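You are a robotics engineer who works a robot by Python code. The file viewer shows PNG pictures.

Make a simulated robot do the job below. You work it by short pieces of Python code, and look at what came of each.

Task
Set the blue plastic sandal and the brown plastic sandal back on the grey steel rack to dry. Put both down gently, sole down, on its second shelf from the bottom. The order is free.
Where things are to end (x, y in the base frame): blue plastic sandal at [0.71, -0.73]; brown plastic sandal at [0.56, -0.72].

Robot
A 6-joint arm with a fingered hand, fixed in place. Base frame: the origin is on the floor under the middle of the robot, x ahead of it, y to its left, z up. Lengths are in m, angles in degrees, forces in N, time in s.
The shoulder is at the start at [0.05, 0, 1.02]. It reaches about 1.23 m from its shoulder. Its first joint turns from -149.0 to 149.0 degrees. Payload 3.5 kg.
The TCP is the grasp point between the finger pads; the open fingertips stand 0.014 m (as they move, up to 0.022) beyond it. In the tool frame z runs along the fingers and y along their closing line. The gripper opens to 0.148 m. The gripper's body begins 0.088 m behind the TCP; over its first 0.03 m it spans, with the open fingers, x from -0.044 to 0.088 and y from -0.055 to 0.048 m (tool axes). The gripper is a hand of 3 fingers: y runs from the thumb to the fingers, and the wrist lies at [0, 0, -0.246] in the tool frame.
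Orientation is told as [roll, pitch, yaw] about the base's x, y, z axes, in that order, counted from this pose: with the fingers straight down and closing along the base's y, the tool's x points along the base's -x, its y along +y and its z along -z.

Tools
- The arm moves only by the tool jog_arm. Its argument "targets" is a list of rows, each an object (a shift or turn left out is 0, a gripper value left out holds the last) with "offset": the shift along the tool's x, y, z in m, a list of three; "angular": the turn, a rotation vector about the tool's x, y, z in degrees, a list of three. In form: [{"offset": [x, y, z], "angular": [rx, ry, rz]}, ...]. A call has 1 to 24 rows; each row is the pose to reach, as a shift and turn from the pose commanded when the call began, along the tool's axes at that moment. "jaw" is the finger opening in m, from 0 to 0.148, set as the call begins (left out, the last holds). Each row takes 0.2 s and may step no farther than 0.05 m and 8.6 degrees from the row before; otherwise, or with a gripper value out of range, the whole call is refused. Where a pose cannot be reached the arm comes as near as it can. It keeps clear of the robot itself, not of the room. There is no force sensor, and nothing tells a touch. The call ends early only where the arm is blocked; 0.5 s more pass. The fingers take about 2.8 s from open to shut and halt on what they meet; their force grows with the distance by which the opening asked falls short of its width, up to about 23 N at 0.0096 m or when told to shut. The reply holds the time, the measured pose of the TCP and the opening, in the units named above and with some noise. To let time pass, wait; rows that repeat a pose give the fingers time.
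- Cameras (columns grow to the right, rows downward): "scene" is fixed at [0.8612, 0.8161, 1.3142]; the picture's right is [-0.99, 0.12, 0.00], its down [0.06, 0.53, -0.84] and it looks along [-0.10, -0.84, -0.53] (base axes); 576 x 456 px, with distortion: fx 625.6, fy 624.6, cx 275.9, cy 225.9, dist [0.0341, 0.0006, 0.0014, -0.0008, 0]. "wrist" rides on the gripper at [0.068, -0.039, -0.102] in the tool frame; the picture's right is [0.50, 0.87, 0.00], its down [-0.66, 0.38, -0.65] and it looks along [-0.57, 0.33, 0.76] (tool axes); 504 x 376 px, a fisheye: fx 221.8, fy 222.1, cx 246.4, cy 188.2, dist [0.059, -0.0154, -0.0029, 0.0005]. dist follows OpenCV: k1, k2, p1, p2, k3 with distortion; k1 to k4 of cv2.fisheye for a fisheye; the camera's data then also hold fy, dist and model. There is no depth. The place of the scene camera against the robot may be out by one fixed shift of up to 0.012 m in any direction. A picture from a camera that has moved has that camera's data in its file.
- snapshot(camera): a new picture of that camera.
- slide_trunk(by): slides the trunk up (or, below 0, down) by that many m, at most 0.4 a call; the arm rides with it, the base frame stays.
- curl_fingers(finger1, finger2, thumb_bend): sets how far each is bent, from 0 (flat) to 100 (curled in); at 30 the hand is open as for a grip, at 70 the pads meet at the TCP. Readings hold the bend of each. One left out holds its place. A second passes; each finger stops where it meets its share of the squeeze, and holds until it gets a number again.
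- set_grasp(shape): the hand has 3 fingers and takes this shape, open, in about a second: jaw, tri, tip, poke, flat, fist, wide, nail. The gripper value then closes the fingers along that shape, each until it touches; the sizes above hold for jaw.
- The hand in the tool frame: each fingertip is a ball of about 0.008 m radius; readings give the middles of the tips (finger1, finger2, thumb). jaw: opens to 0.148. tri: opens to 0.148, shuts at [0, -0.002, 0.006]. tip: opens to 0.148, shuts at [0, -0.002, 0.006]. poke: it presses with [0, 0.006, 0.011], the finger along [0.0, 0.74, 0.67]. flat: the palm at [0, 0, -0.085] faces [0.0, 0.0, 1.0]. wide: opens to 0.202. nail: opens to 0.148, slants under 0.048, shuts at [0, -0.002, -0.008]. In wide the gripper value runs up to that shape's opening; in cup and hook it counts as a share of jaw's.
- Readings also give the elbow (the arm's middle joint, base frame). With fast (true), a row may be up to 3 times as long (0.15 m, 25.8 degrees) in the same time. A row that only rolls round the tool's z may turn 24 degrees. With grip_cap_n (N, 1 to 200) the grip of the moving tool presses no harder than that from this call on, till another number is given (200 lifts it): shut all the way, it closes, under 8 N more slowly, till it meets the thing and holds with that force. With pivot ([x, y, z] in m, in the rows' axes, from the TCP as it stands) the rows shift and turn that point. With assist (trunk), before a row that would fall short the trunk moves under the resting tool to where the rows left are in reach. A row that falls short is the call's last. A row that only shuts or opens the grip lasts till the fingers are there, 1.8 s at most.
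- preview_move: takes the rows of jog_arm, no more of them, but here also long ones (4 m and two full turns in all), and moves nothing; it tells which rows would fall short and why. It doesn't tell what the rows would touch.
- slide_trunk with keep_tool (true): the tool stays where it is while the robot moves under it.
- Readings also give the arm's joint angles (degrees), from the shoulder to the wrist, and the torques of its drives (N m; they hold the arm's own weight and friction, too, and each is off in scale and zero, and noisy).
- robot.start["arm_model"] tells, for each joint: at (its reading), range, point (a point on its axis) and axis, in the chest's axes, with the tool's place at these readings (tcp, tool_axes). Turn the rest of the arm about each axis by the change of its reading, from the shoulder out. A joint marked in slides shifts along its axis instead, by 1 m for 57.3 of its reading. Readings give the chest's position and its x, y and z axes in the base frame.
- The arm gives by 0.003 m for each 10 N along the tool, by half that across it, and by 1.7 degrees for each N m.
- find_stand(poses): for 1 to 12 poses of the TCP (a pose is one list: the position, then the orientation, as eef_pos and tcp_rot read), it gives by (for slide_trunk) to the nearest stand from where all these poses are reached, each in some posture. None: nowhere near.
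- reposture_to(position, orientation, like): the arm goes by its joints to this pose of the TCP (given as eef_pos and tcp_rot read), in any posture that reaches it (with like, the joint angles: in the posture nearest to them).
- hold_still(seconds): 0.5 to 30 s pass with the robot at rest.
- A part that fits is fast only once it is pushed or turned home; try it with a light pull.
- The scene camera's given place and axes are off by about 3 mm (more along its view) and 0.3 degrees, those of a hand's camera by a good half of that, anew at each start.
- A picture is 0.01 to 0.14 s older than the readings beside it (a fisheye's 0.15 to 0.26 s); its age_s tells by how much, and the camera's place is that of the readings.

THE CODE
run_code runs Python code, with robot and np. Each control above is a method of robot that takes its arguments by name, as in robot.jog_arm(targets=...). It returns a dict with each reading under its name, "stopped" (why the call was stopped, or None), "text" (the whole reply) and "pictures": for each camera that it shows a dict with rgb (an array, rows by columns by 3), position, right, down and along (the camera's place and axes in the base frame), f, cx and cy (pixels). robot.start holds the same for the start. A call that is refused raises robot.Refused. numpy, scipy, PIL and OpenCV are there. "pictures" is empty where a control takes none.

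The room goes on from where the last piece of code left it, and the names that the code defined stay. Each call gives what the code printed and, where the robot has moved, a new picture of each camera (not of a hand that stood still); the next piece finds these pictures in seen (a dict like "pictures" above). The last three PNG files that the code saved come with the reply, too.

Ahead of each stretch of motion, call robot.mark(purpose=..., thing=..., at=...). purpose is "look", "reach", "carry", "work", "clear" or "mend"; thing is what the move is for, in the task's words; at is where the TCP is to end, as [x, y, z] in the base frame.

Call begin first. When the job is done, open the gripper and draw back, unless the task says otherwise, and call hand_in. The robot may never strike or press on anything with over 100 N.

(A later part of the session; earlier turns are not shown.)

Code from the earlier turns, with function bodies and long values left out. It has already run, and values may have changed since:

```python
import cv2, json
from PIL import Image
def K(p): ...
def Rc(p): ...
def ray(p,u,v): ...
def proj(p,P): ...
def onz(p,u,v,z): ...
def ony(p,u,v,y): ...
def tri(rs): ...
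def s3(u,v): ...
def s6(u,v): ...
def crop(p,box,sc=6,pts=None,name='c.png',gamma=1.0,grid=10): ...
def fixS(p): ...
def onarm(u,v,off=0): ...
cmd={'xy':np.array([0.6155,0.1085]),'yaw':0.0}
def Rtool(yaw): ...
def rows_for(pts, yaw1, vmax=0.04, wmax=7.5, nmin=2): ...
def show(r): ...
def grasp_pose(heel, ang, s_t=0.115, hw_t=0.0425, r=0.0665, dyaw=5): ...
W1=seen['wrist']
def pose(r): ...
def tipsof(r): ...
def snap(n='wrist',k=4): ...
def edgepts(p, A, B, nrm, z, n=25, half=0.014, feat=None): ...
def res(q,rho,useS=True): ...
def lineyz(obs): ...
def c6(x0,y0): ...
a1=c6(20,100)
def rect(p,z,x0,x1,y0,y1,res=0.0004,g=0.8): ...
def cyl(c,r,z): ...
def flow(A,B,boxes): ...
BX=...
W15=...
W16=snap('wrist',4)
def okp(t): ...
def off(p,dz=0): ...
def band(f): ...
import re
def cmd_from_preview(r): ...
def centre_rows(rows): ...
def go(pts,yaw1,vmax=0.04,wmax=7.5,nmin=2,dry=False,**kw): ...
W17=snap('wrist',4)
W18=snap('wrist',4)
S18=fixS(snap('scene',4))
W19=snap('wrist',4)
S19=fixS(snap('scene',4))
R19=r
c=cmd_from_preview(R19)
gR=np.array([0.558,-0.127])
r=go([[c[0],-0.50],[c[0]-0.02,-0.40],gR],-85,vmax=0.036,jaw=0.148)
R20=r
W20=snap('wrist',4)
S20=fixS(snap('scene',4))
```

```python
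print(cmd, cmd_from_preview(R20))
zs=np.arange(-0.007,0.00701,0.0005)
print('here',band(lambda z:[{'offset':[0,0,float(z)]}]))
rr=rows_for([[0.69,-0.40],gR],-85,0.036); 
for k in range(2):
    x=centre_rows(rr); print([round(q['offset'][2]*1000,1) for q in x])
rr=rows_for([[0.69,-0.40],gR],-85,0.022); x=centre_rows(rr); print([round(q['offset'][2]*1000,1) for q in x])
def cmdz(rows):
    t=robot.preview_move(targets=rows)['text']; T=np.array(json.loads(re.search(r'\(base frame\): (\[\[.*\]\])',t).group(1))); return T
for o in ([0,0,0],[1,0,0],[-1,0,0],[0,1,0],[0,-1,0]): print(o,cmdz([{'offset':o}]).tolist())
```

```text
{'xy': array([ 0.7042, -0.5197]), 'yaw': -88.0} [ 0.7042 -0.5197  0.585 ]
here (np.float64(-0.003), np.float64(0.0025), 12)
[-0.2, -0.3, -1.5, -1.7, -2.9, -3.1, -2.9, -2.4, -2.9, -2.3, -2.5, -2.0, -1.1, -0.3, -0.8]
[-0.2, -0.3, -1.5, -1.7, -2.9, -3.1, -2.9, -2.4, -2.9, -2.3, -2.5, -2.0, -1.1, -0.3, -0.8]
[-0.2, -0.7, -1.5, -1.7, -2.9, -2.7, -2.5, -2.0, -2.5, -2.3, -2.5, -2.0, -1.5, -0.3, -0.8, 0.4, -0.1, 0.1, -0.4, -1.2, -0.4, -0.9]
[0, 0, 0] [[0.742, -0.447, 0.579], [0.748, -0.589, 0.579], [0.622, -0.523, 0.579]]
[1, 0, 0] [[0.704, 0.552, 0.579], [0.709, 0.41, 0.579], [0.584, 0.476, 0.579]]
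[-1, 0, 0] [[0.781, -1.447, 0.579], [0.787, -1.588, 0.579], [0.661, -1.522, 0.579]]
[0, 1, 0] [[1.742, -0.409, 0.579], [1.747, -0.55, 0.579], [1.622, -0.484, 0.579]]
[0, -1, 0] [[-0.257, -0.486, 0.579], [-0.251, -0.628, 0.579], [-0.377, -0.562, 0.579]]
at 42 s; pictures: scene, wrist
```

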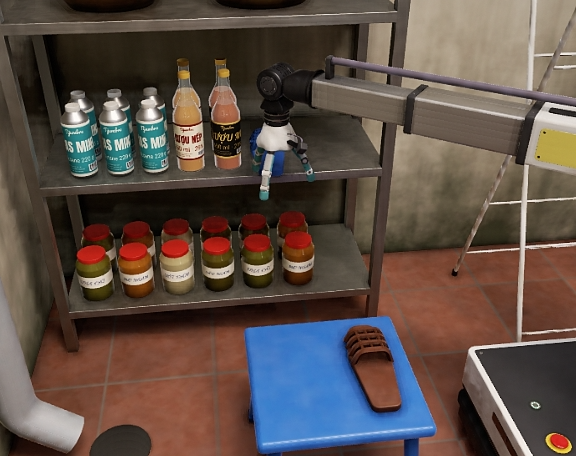

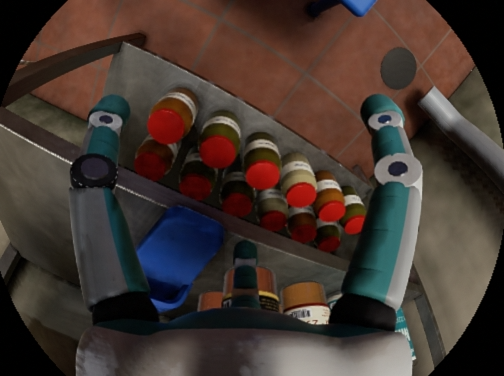

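```python
PAT=np.array([0.2,0.7,-0.5,-0.3,-1.5,-1.3,-1.2,-0.3,-0.8,-0.3,-0.4,0.1,0.9,2.5,2.0,3.5,2.7,2.9,2.4,1.5,2.3,1.9,1.9,1.9])/1000
def go(pts,yaw1,vmax=0.045,wmax=7.5,nmin=2,**kw):
    rows=centre_rows(rows_for(pts,yaw1,vmax,wmax,nmin))
    if rows is None: return None
    for k,x in enumerate(rows): x['offset'][2]=float(x['offset'][2]-PAT[k])
    print('z offs',[round(x['offset'][2]*1000,1) for x in rows])
    r=robot.jog_arm(targets=rows,**kw)
    short=[k for k in r if k.startswith('out of reach')]
    r['short']=bool(short or r['stopped'])
    if r['short']:
        print('SHORT',r['stopped'],[r[k] for k in short]); cmd['yaw']=r['tcp_rot'][2]-0.1; cmd['xy']=cmd_from_preview(r)[:2]
    else: cmd['xy']=np.array(pts[-1],float); cmd['yaw']=yaw1
    return r
r=go([[0.67,-0.38],gR],-85)
if r['short'] and not r['stopped']: r=go([gR],-85)
show(r); print(tipsof(r)); R20=r
W20=snap('wrist',4); S20=fixS(snap('scene',4)); print(W20['position'])
Image.fromarray(rect(W20,0.316,0.45,0.65,-0.30,0.0,0.0003,0.7)).save('b.png')
Image.fromarray(rect(S20,0.566,0.58,0.82,-0.90,-0.58,0.0004,0.6)).save('a.png')
crop(S20,(160,40,400,200),6,None,'c.png',gamma=0.6)
```

```text
z offs [-0.4, -1.0, -1.4, -1.4, -2.1, -2.1, -2.0, -2.1, -2.4, -2.4, -2.1, -2.1]
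t 44.7
stopped None
eef_pos [0.557, -0.1267, 0.5871]
tcp_rot [0.1, 0.0, -84.8]
gripper_width 0.1477
bend [30.0, 30.0, 30.0]
fingertips [[0.071, 0.0411, 0.0057], [-0.071, 0.0408, 0.0067], [0.0001, -0.0824, 0.0057]]
joint angles [14.1, 0.0, 2.4, 2.2, 0.0, -89.9, -19.3]
joint torques [0.51, -0.04, 0.49, 0.49, 0.12, -0.11, -0.04]
chest position [0.0008, -0.0001, 0.8334]
[[ 0.5915 -0.0523  0.5815]
 [ 0.6041 -0.1937  0.5805]
 [ 0.4749 -0.1341  0.5813]]
[ 0.5113 -0.0614  0.6904]
at 45 s; pictures: scene, wrist, b.png, a.png, c.png
```

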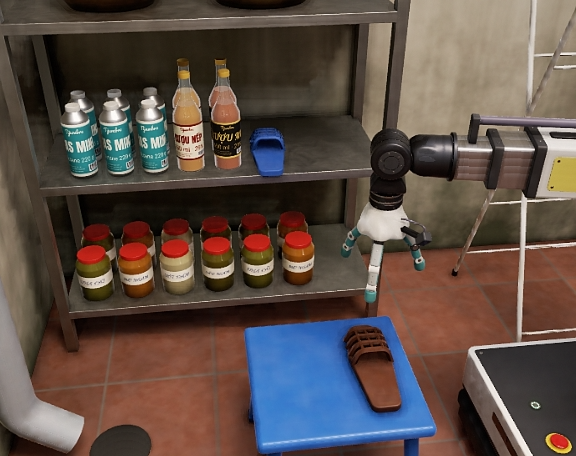

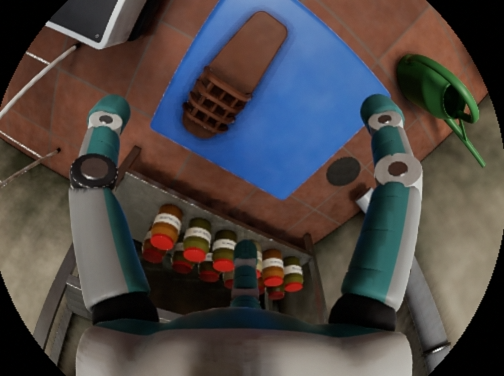

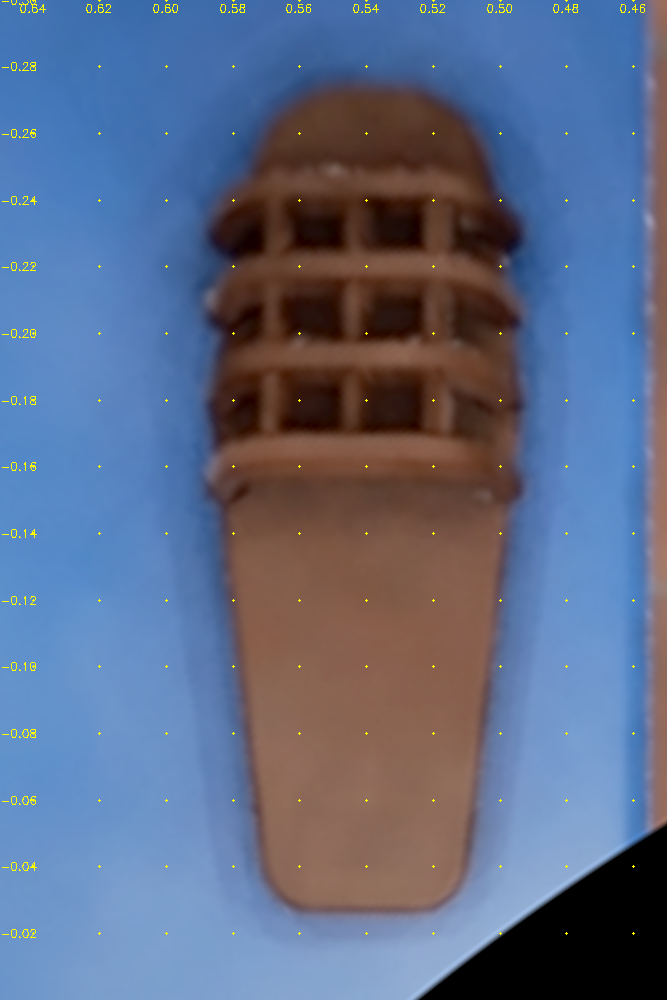

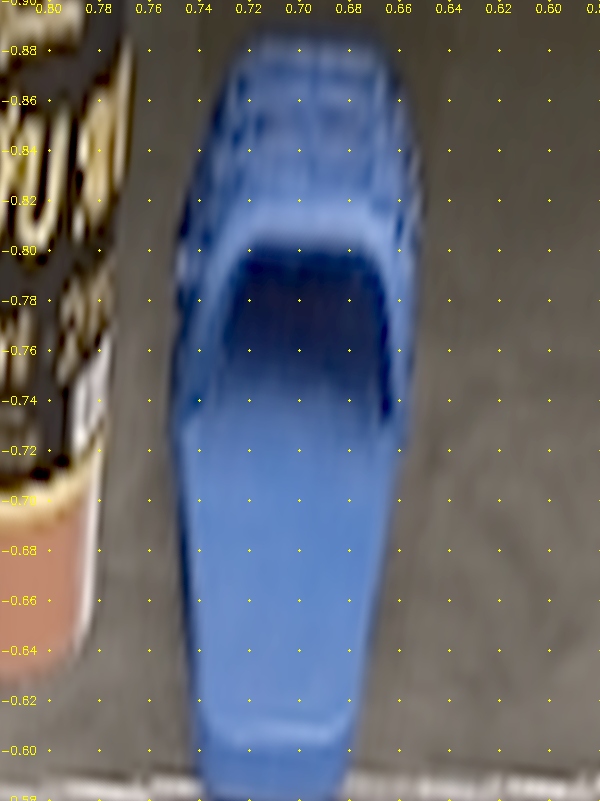

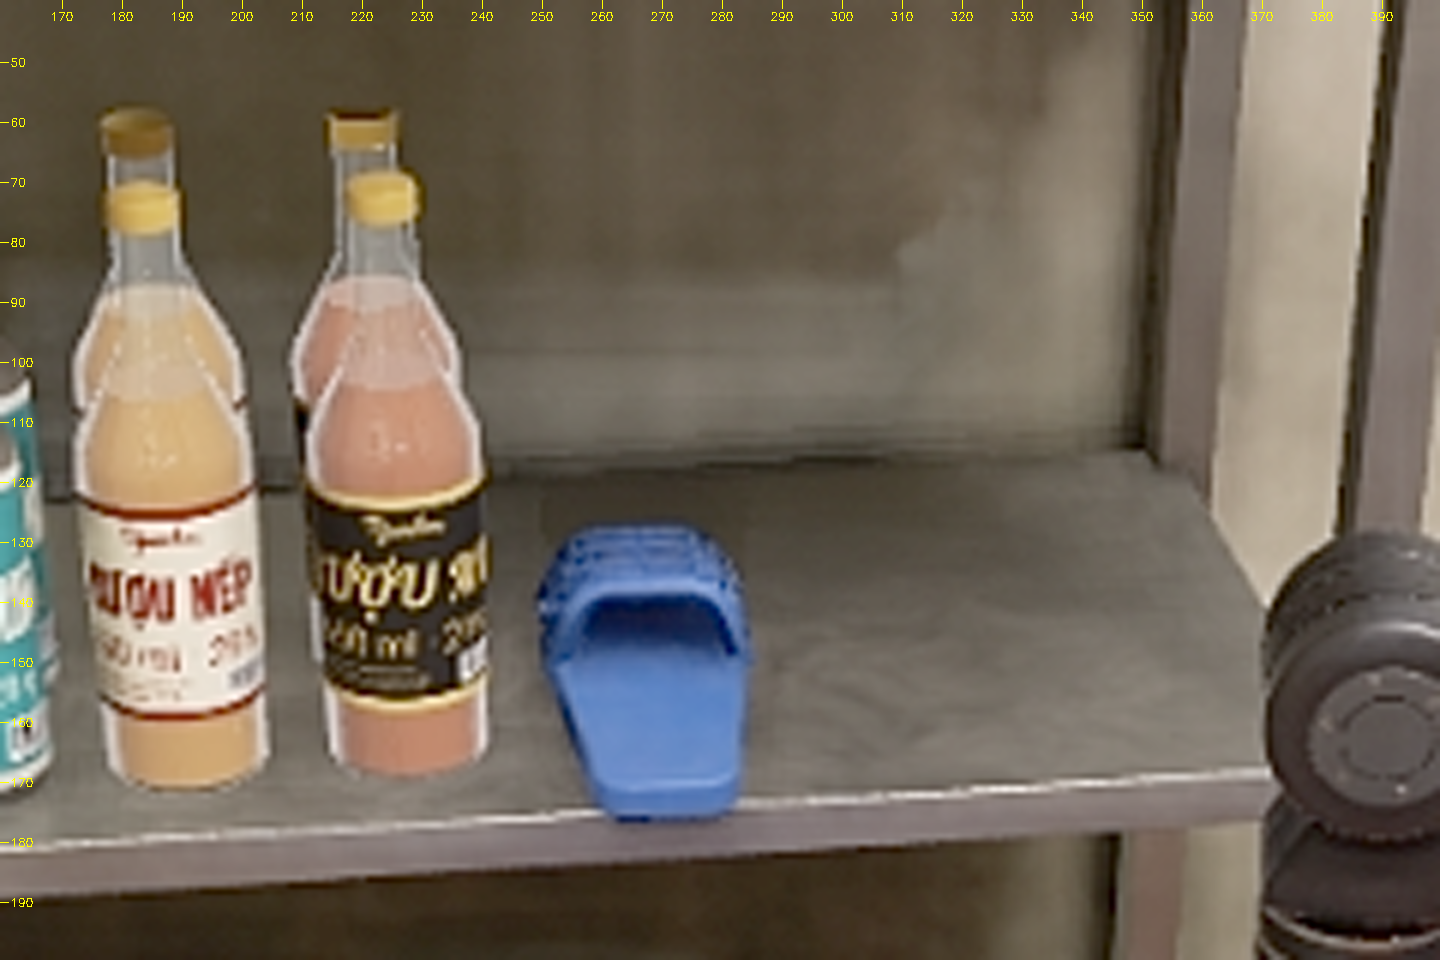

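```python
r=robot.slide_trunk(by=-0.2706); show(r); print(tipsof(r))
W21=snap('wrist',3); print(W21['position'])
if not r['stopped'] and abs(r['eef_pos'][2]-0.3173)<0.002 and max(abs(b-30) for b in r['bend'])<1.5:
    r=robot.curl_fingers(finger1=40,finger2=40,thumb_bend=47); show(r); print(tipsof(r))
W22=snap('wrist',3); S22=fixS(snap('scene',3)); print(W22['position'])
crop(W22,(0,0,504,330),3,tipsof(r),'a.png',gamma=0.55,grid=20)
crop(S22,(315,310,430,425),10,tipsof(r),'c.png',gamma=0.6)
```

```text
t 48.3
stopped None
eef_pos [0.5559, -0.1274, 0.317]
tcp_rot [0.1, 0.0, -84.8]
gripper_width 0.1477
bend [30.0, 30.0, 30.0]
fingertips [[0.071, 0.0411, 0.0057], [-0.071, 0.0408, 0.0067], [0.0001, -0.0824, 0.0057]]
joint angles [14.1, 0.0, 2.4, 2.2, 0.1, -89.9, -19.3]
joint torques [0.03, -0.05, 0.12, 0.07, 0.03, -0.04, -0.01]
chest position [-0.0007, -0.0003, 0.5621]
[[ 0.5904 -0.053   0.3114]
 [ 0.603  -0.1944  0.3104]
 [ 0.4738 -0.1348  0.3112]]
[ 0.5117 -0.0623  0.4192]
t 49.6
stopped None
eef_pos [0.5559, -0.1274, 0.3171]
tcp_rot [0.1, 0.0, -84.8]
gripper_width 0.1201
bend [30.0, 35.0, 32.0]
fingertips [[0.071, 0.0411, 0.0057], [-0.0622, 0.0367, 0.0058], [0.0, -0.0737, 0.0085]]
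joint angles [14.1, 0.0, 2.4, 2.2, 0.1, -89.9, -19.3]
joint torques [0.06, -0.05, 0.41, -0.23, 0.03, -0.01, 0.0]
chest position [-0.0007, -0.0003, 0.5622]
[[ 0.5904 -0.053   0.3115]
 [ 0.5981 -0.186   0.3114]
 [ 0.4825 -0.1341  0.3085]]
[ 0.5117 -0.0623  0.4193]
at 50 s; pictures: scene, wrist, a.png, c.png
```

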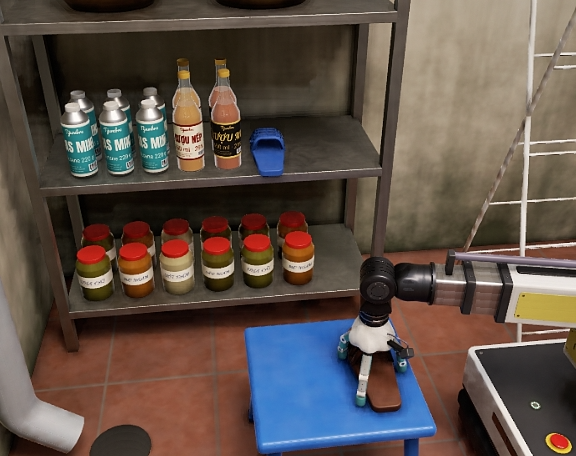

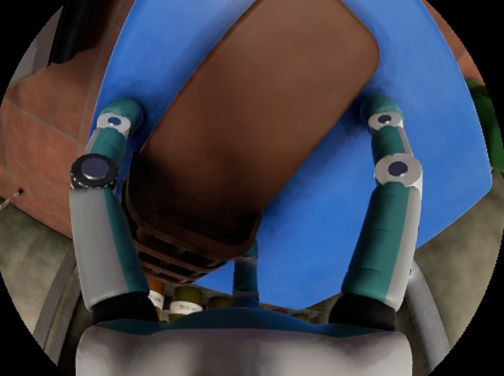

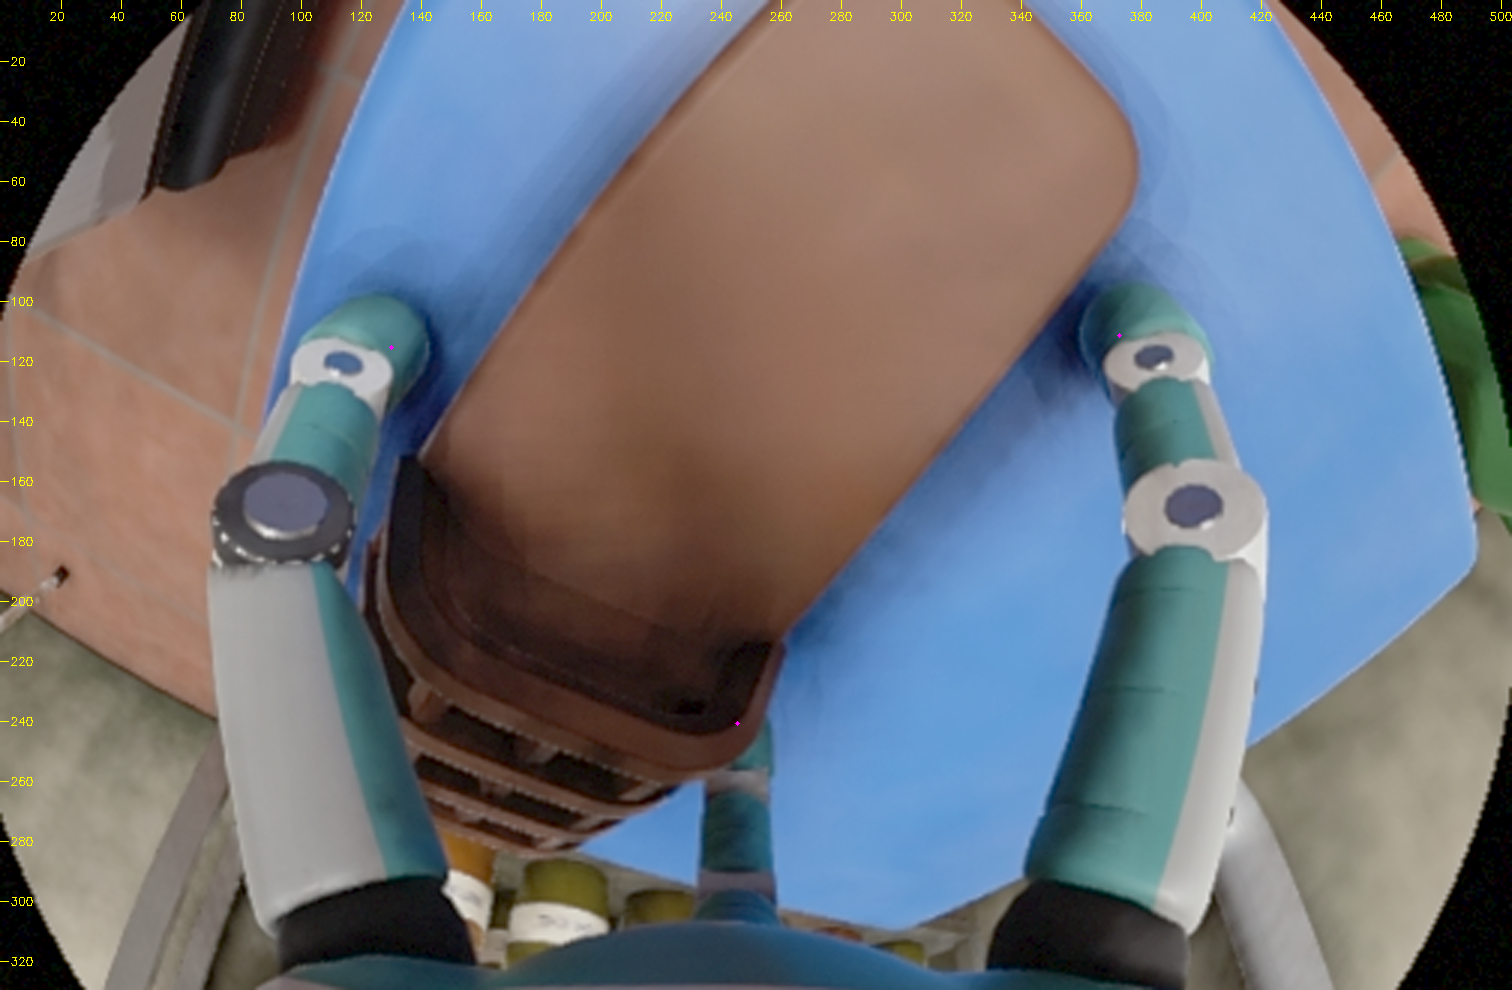

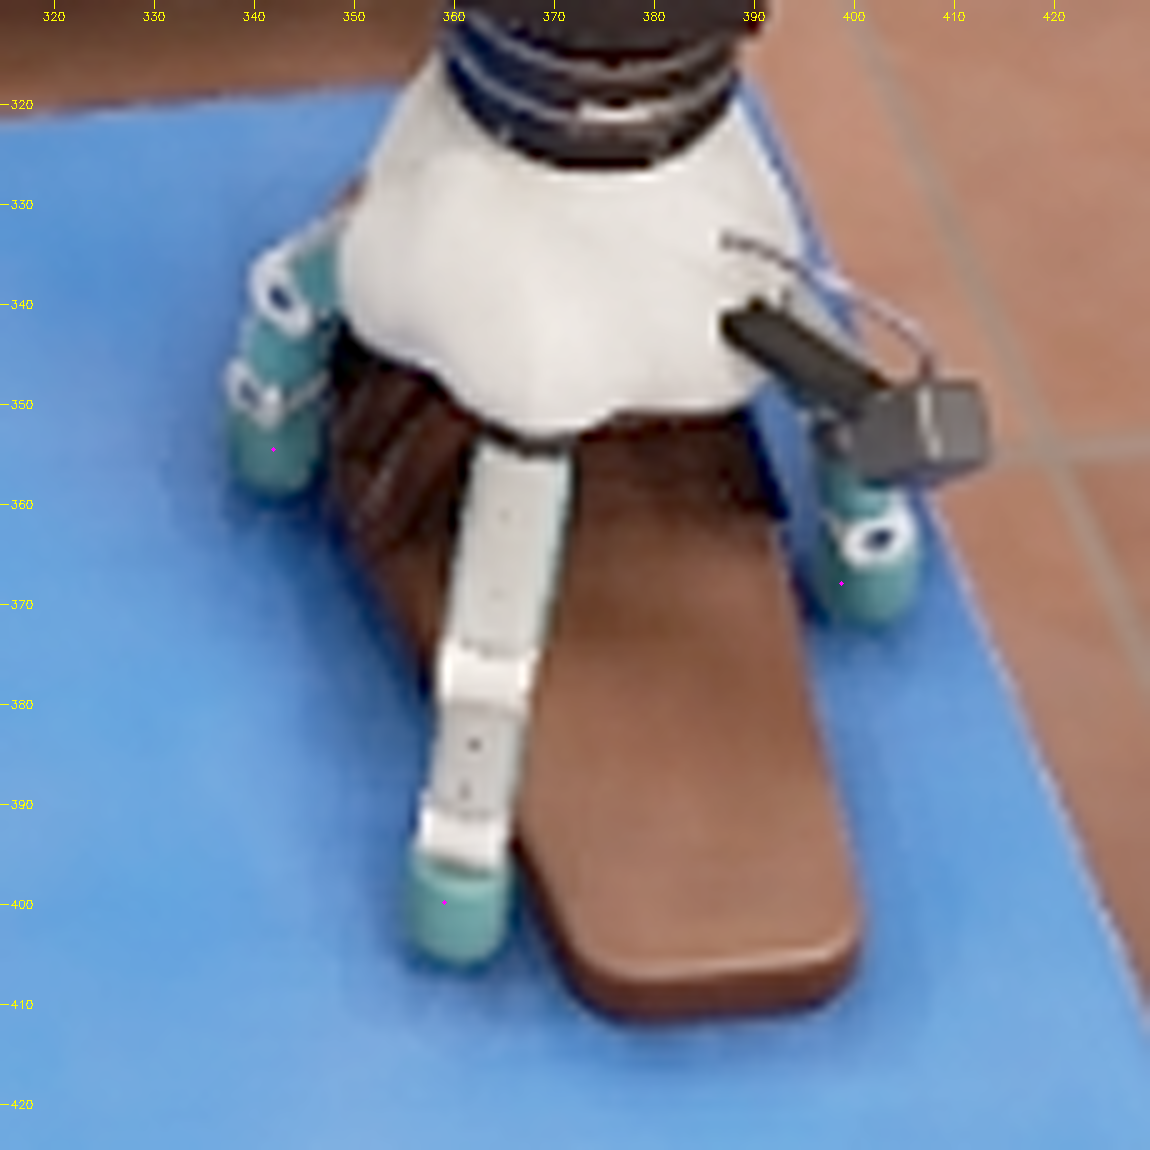

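```python
r=robot.curl_fingers(finger1=40,finger2=40,thumb_bend=47); show(r); print(tipsof(r))
W22=snap('wrist',3); S22=fixS(snap('scene',3)); print(W22['position'])
crop(W22,(0,0,504,330),3,tipsof(r),'a.png',gamma=0.55,grid=20)
crop(S22,(315,310,430,425),10,tipsof(r),'c.png',gamma=0.6)
```

```text
t 50.8
stopped None
eef_pos [0.5555, -0.1274, 0.3172]
tcp_rot [0.0, 0.1, -84.8]
gripper_width 0.1009
bend [36.0, 38.0, 37.0]
fingertips [[0.0605, 0.035, 0.0063], [-0.0578, 0.034, 0.0062], [0.0, -0.0629, 0.0091]]
joint angles [14.1, 0.0, 2.4, 2.2, 0.1, -90.1, -19.4]
joint torques [-0.37, -0.05, 0.83, 0.76, -0.03, 0.16, 0.02]
chest position [-0.0007, -0.0003, 0.5622]
[[ 0.5849 -0.064   0.311 ]
 [ 0.5946 -0.1819  0.3109]
 [ 0.4929 -0.1331  0.3081]]
[ 0.5111 -0.0629  0.42  ]
at 51 s; pictures: scene, wrist, a.png, c.png
```

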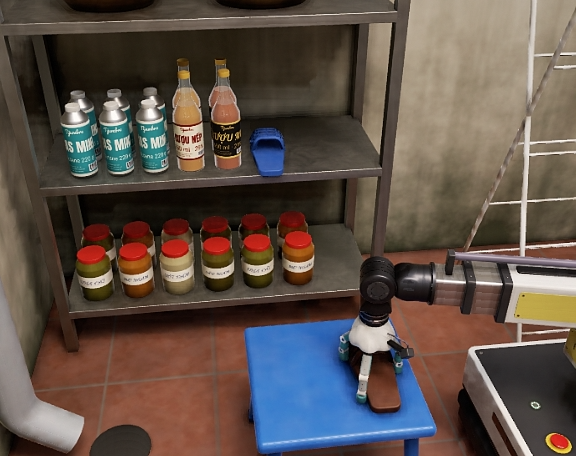

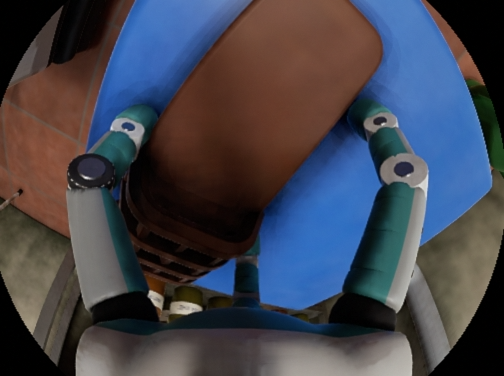

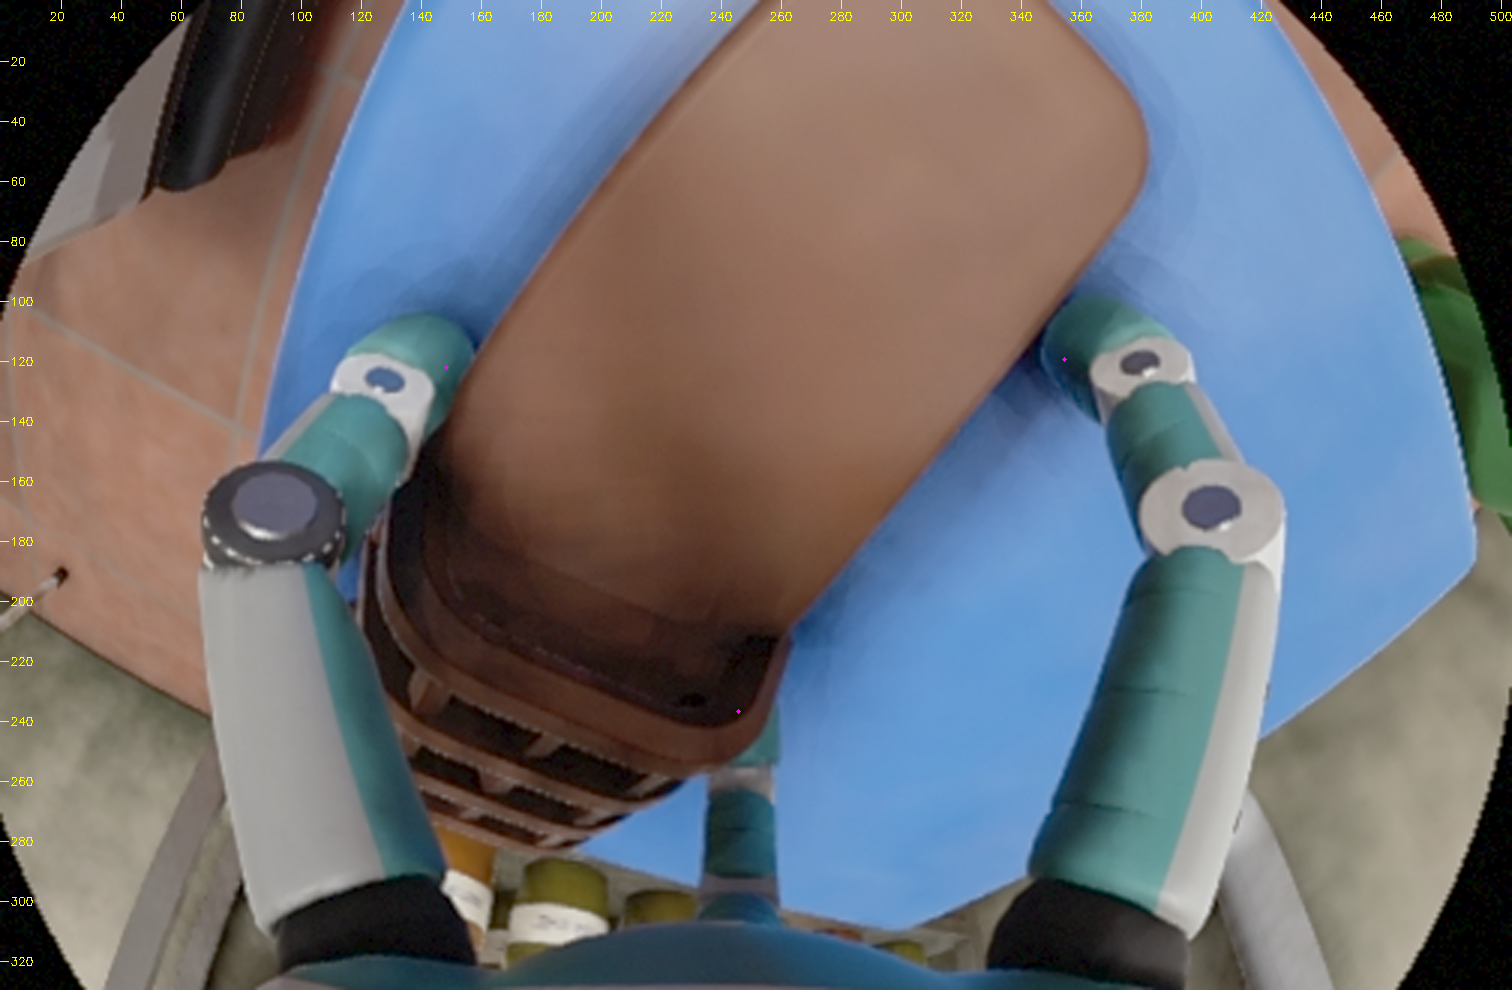

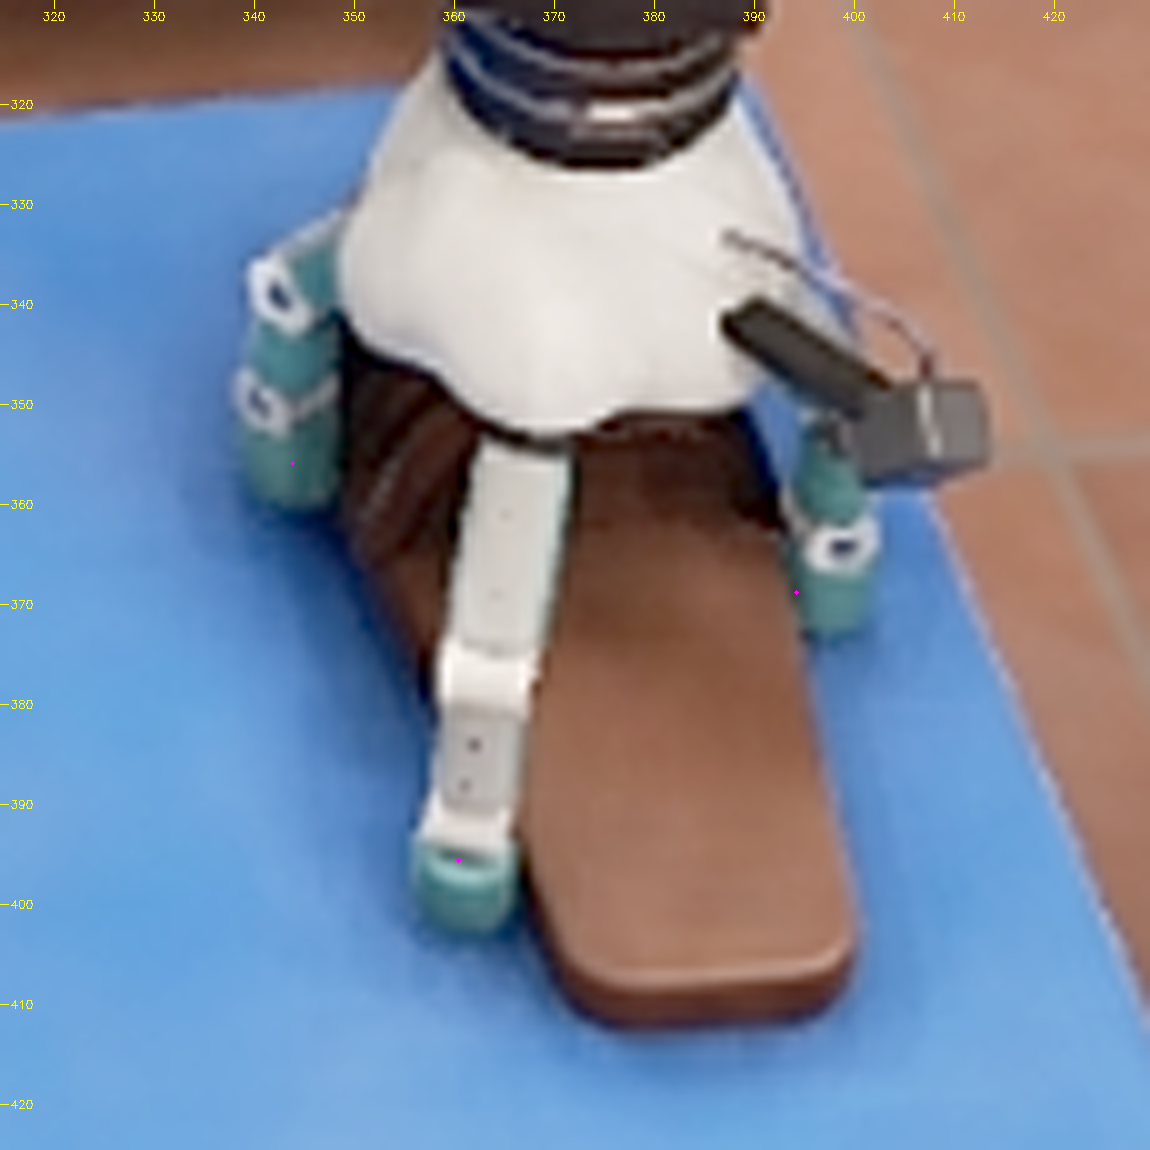

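```python
robot.mark(purpose='carry',thing='brown plastic sandal',at=[0.577,-0.70,0.567])
r=robot.slide_trunk(by=0.012); show(r); print(tipsof(r))
Wa=snap('wrist',3)
r=robot.hold_still(seconds=0.7); show(r)
W23=snap('wrist',4); S23=fixS(snap('scene',3)); print(W23['position']); flow(Wa,W23,BX)
crop(W23,(0,0,504,330),3,tipsof(r),'a.png',gamma=0.55,grid=20)
crop(S23,(315,310,430,425),10,tipsof(r),'c.png',gamma=0.6)
d23=W23['position'][2]-0.4195
Image.fromarray(np.hstack([rect(W22,0.316,0.45,0.63,-0.28,0.0,0.0003,0.55),rect(W23,0.316+d23,0.45,0.63,-0.28,0.0,0.0003,0.55),rect(S23,0.316+d23,0.45,0.63,-0.28,0.0,0.0003,0.55)])).save('b.png')
```

```text
t 51.5
stopped None
eef_pos [0.5565, -0.1258, 0.3298]
tcp_rot [0.1, 0.1, -84.8]
gripper_width 0.1007
bend [36.0, 38.0, 37.0]
fingertips [[0.0598, 0.0357, 0.007], [-0.0592, 0.0336, 0.0061], [0.0002, -0.0621, 0.0084]]
joint angles [14.1, 0.0, 2.4, 2.2, 0.1, -89.9, -19.3]
joint torques [0.58, -0.04, -0.03, -0.11, 0.04, 0.07, 0.0]
chest position [0.0005, 0.0005, 0.5762]
[[ 0.5866 -0.063   0.323 ]
 [ 0.5953 -0.1817  0.3237]
 [ 0.4947 -0.1312  0.3213]]
t 52.2
stopped None
eef_pos [0.5564, -0.1258, 0.3294]
tcp_rot [0.2, 0.1, -84.8]
gripper_width 0.1007
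bend [36.0, 38.0, 37.0]
fingertips [[0.0598, 0.0357, 0.007], [-0.0592, 0.0336, 0.0061], [0.0002, -0.0621, 0.0084]]
joint angles [14.1, 0.0, 2.4, 2.2, 0.1, -89.9, -19.3]
joint torques [0.02, -0.04, 0.26, 0.05, -0.04, -0.03, -0.01]
chest position [0.0005, 0.0005, 0.5758]
[ 0.5109 -0.0624  0.4306]
strap 0.998 [-0.02 -0.01]
strapR 0.998 [-0.01 -0.07]
thumb 0.999 [0.03 0.02]
f1 1.0 [-0.02  0.02]
f2 0.992 [-0.02 -0.3 ]
knT 0.999 [0.06 0.02]
at 52 s; pictures: scene, wrist, a.png, c.png, b.png
```

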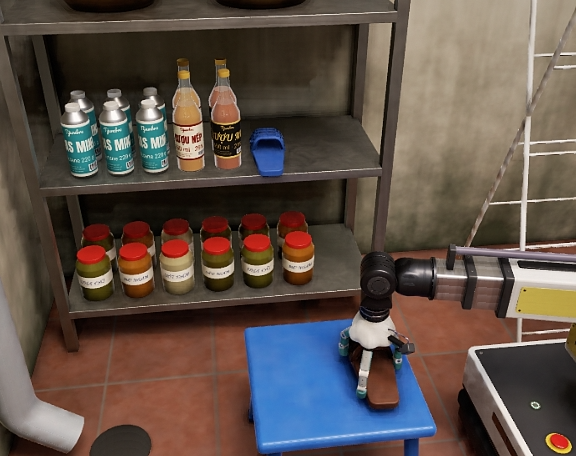

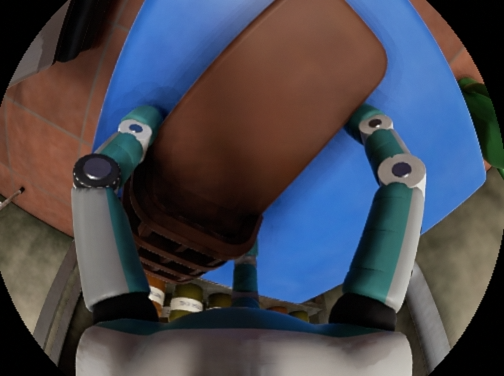

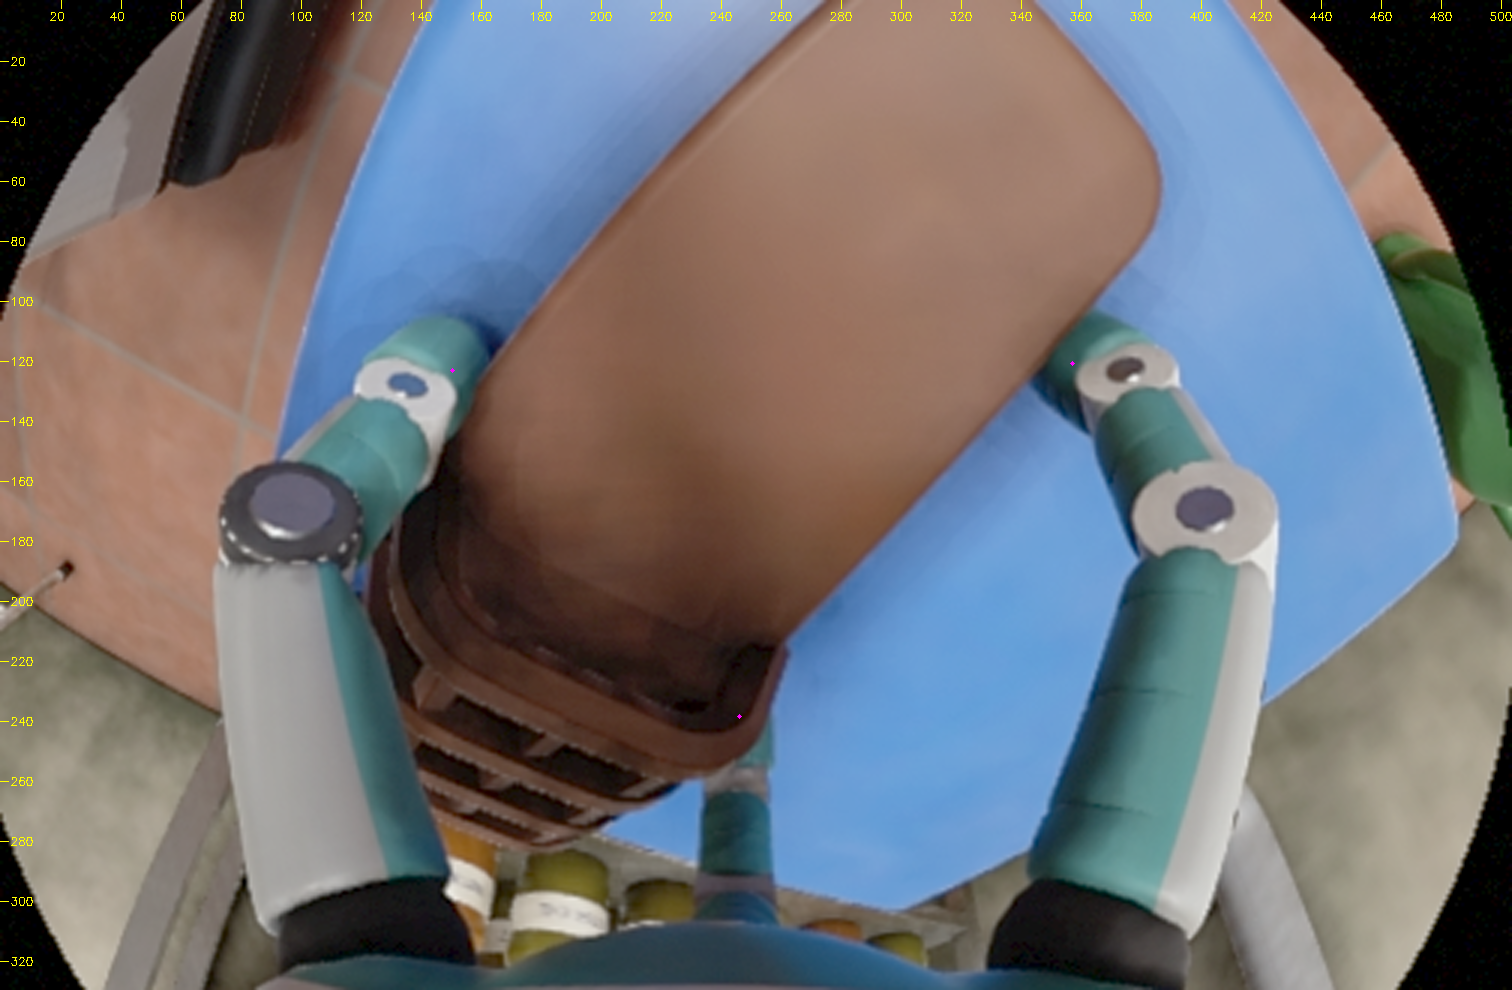

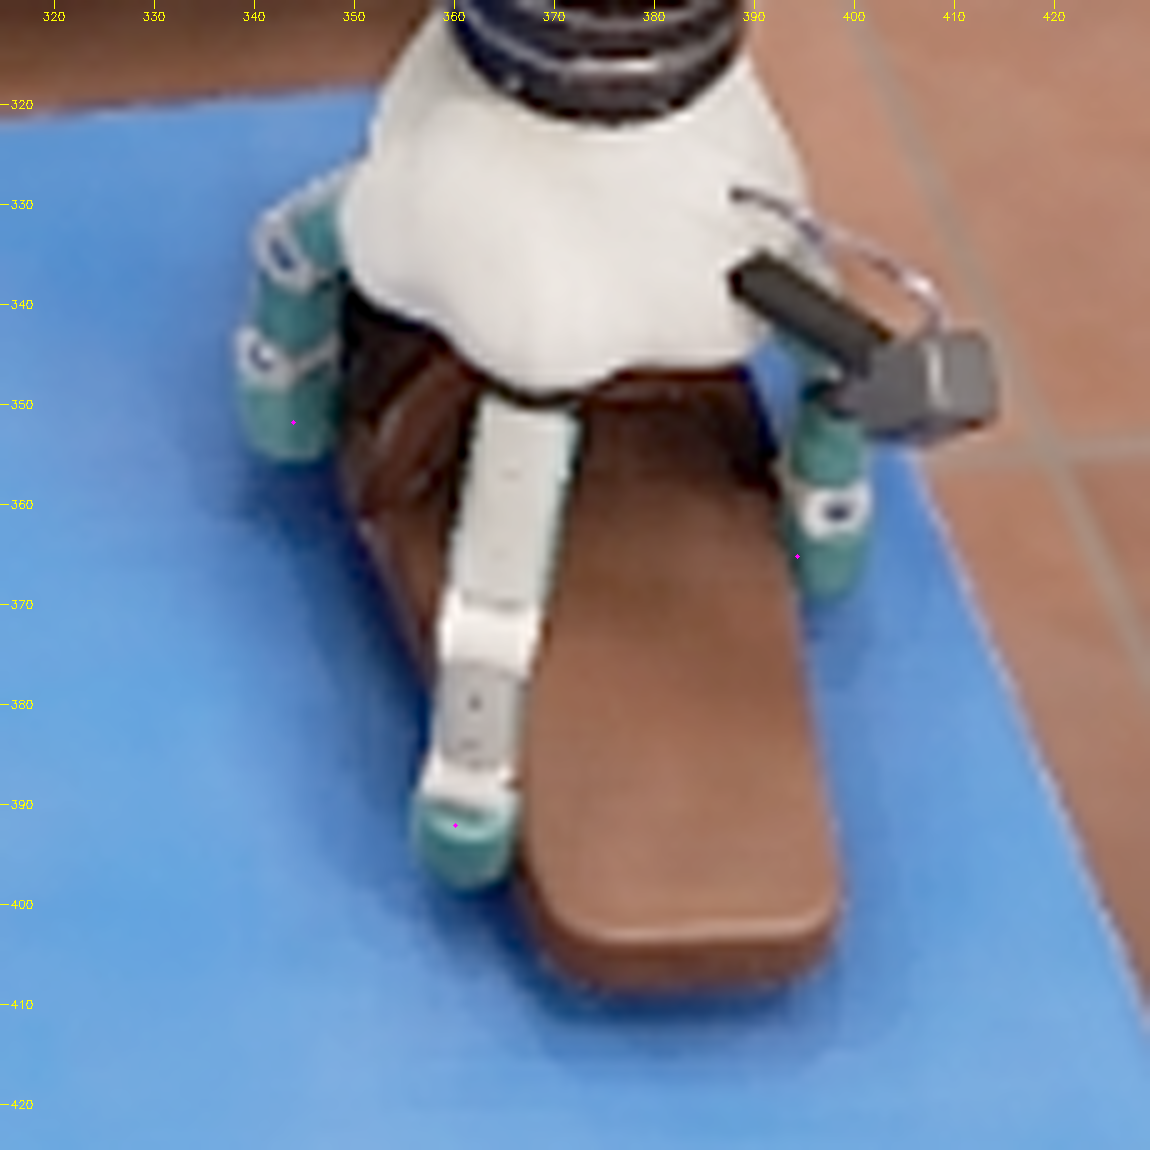

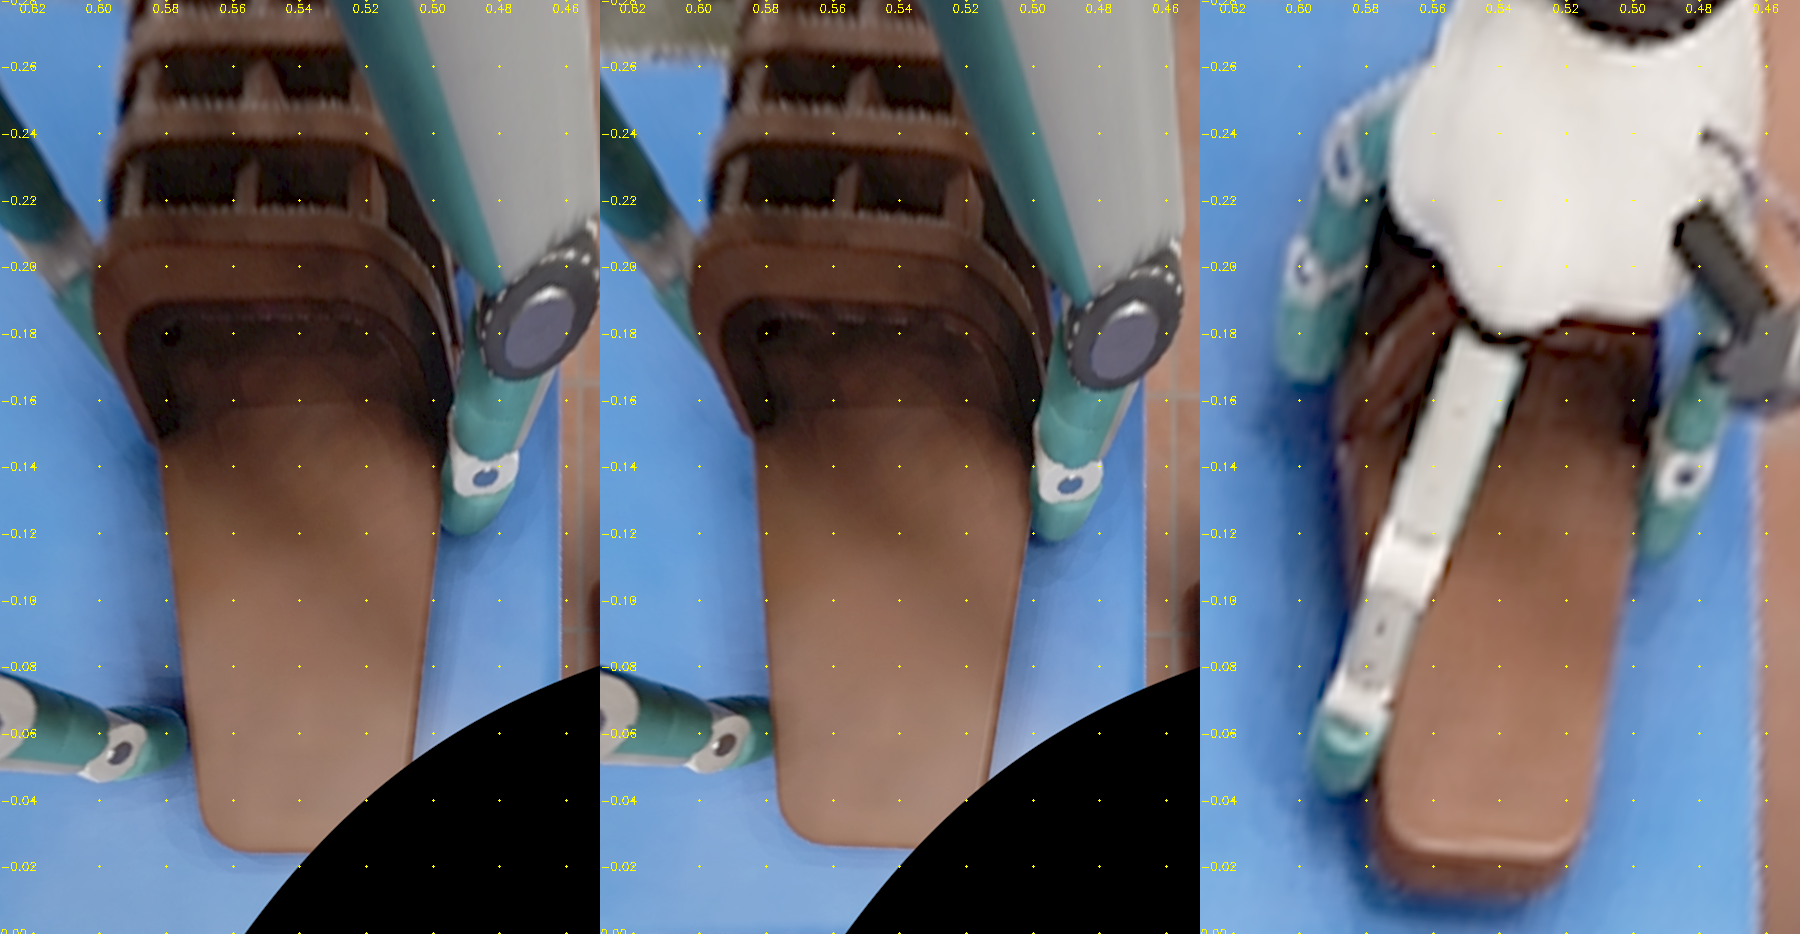

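```python
r=robot.slide_trunk(by=0.259); show(r); R24=r
W24=snap('wrist',4); flow(W23,W24,BX); print(W24['position'])
c=cmd_from_preview(r); print(c,cmd)
crop(W24,(0,0,504,376),2,tipsof(r),'a.png',gamma=0.55,grid=20)
```

```text
t 55.5
stopped None
eef_pos [0.5561, -0.1271, 0.5888]
tcp_rot [0.2, 0.1, -84.8]
gripper_width 0.1007
bend [36.0, 38.0, 37.0]
fingertips [[0.0598, 0.0357, 0.007], [-0.0592, 0.0336, 0.0061], [0.0002, -0.0621, 0.0084]]
joint angles [14.1, 0.0, 2.4, 2.2, 0.1, -89.9, -19.3]
joint torques [-0.26, -0.03, 0.3, 0.16, -0.06, -0.02, 0.0]
chest position [-0.0004, -0.0008, 0.8337]
strap 0.985 [ 0.05 -0.02]
strapR 0.987 [0.05 0.  ]
thumb 0.979 [0.07 0.  ]
f1 0.996 [ 0.02 -0.05]
f2 0.975 [ 0.36 -0.23]
knT 0.98 [ 0.01 -0.04]
[ 0.5114 -0.062   0.6908]
[ 0.556  -0.1265  0.5878] {'xy': array([ 0.558, -0.127]), 'yaw': -85}
at 55 s; pictures: scene, wrist, a.png
```

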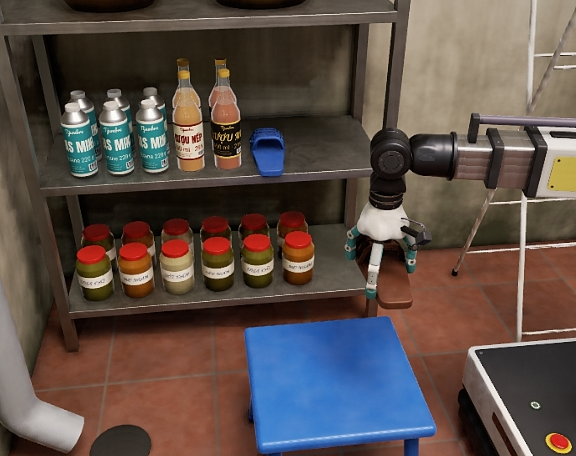

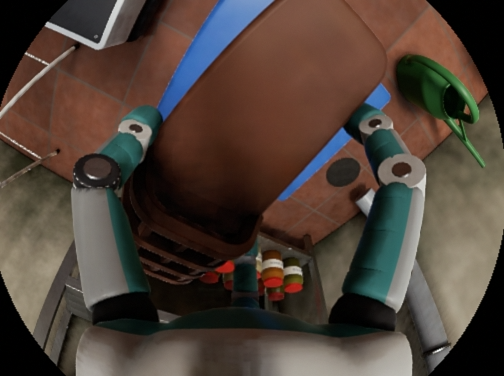

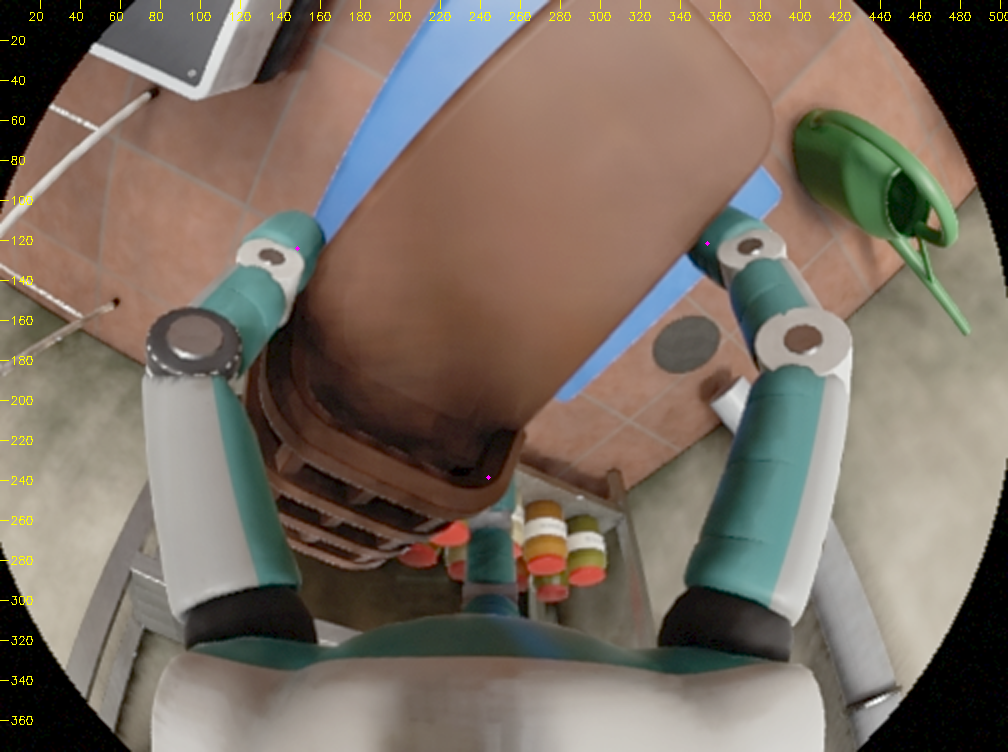

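```python
cmd['xy']=c[:2]; cmd['yaw']=-84.9
tR=np.array([0.576,-0.702])
r=go([tR],-85,vmax=0.038)
if r['short'] and not r['stopped'] and abs(r['gripper_width']-0.1007)<0.003: r=go([tR],-85,vmax=0.038)
show(r); print(tipsof(r)); R25=r
W25=snap('wrist',4); S25=fixS(snap('scene',4)); flow(W23,W25,BX); print(W25['position'])
crop(W25,(0,0,504,376),3,None,'a.png',gamma=0.5,grid=20)
crop(S25,(230,0,440,200),6,tipsof(r),'c.png',gamma=0.6)
```

```text
z offs [0.3, -0.0, 0.0, -0.0, -0.0, -0.0, 0.0, 0.0, -0.3, 0.0, -0.0, -0.0, 0.0, -0.0, -0.0, 0.0, -0.0, -0.4]
SHORT None ["row 11 (row 11: the arm can't take that pose from this posture; short by 0.013 m and 0.0 degrees)"]
z offs [1.0, 1.4, 2.1, 2.4, 2.4, 2.7, 2.8, 2.8, 3.1]
t 60.6
stopped None
eef_pos [0.5769, -0.7012, 0.588]
tcp_rot [0.0, -0.1, -85.3]
gripper_width 0.0986
bend [38.0, 38.0, 37.0]
fingertips [[0.0588, 0.0329, 0.0061], [-0.0583, 0.0328, 0.0056], [0.0001, -0.0644, 0.0091]]
joint angles [53.1, 0.0, 12.6, 12.4, 0.1, -89.8, -57.9]
joint torques [-0.27, -0.04, -0.17, -0.18, -0.1, 0.09, 0.03]
chest position [-0.0004, -0.001, 0.8338]
[[ 0.6049 -0.6399  0.5818]
 [ 0.6144 -0.7566  0.5825]
 [ 0.5127 -0.7064  0.5789]]
strap 0.404 [-1.9  -0.77]
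strapR 0.895 [-1.14 -0.67]
thumb 0.904 [-2.57 -0.32]
f1 0.964 [-1.12 -1.89]
f2 0.928 [-1.11  0.4 ]
knT 0.918 [-2.02  0.18]
[ 0.5324 -0.637   0.6899]
at 61 s; pictures: scene, wrist, a.png, c.png
```

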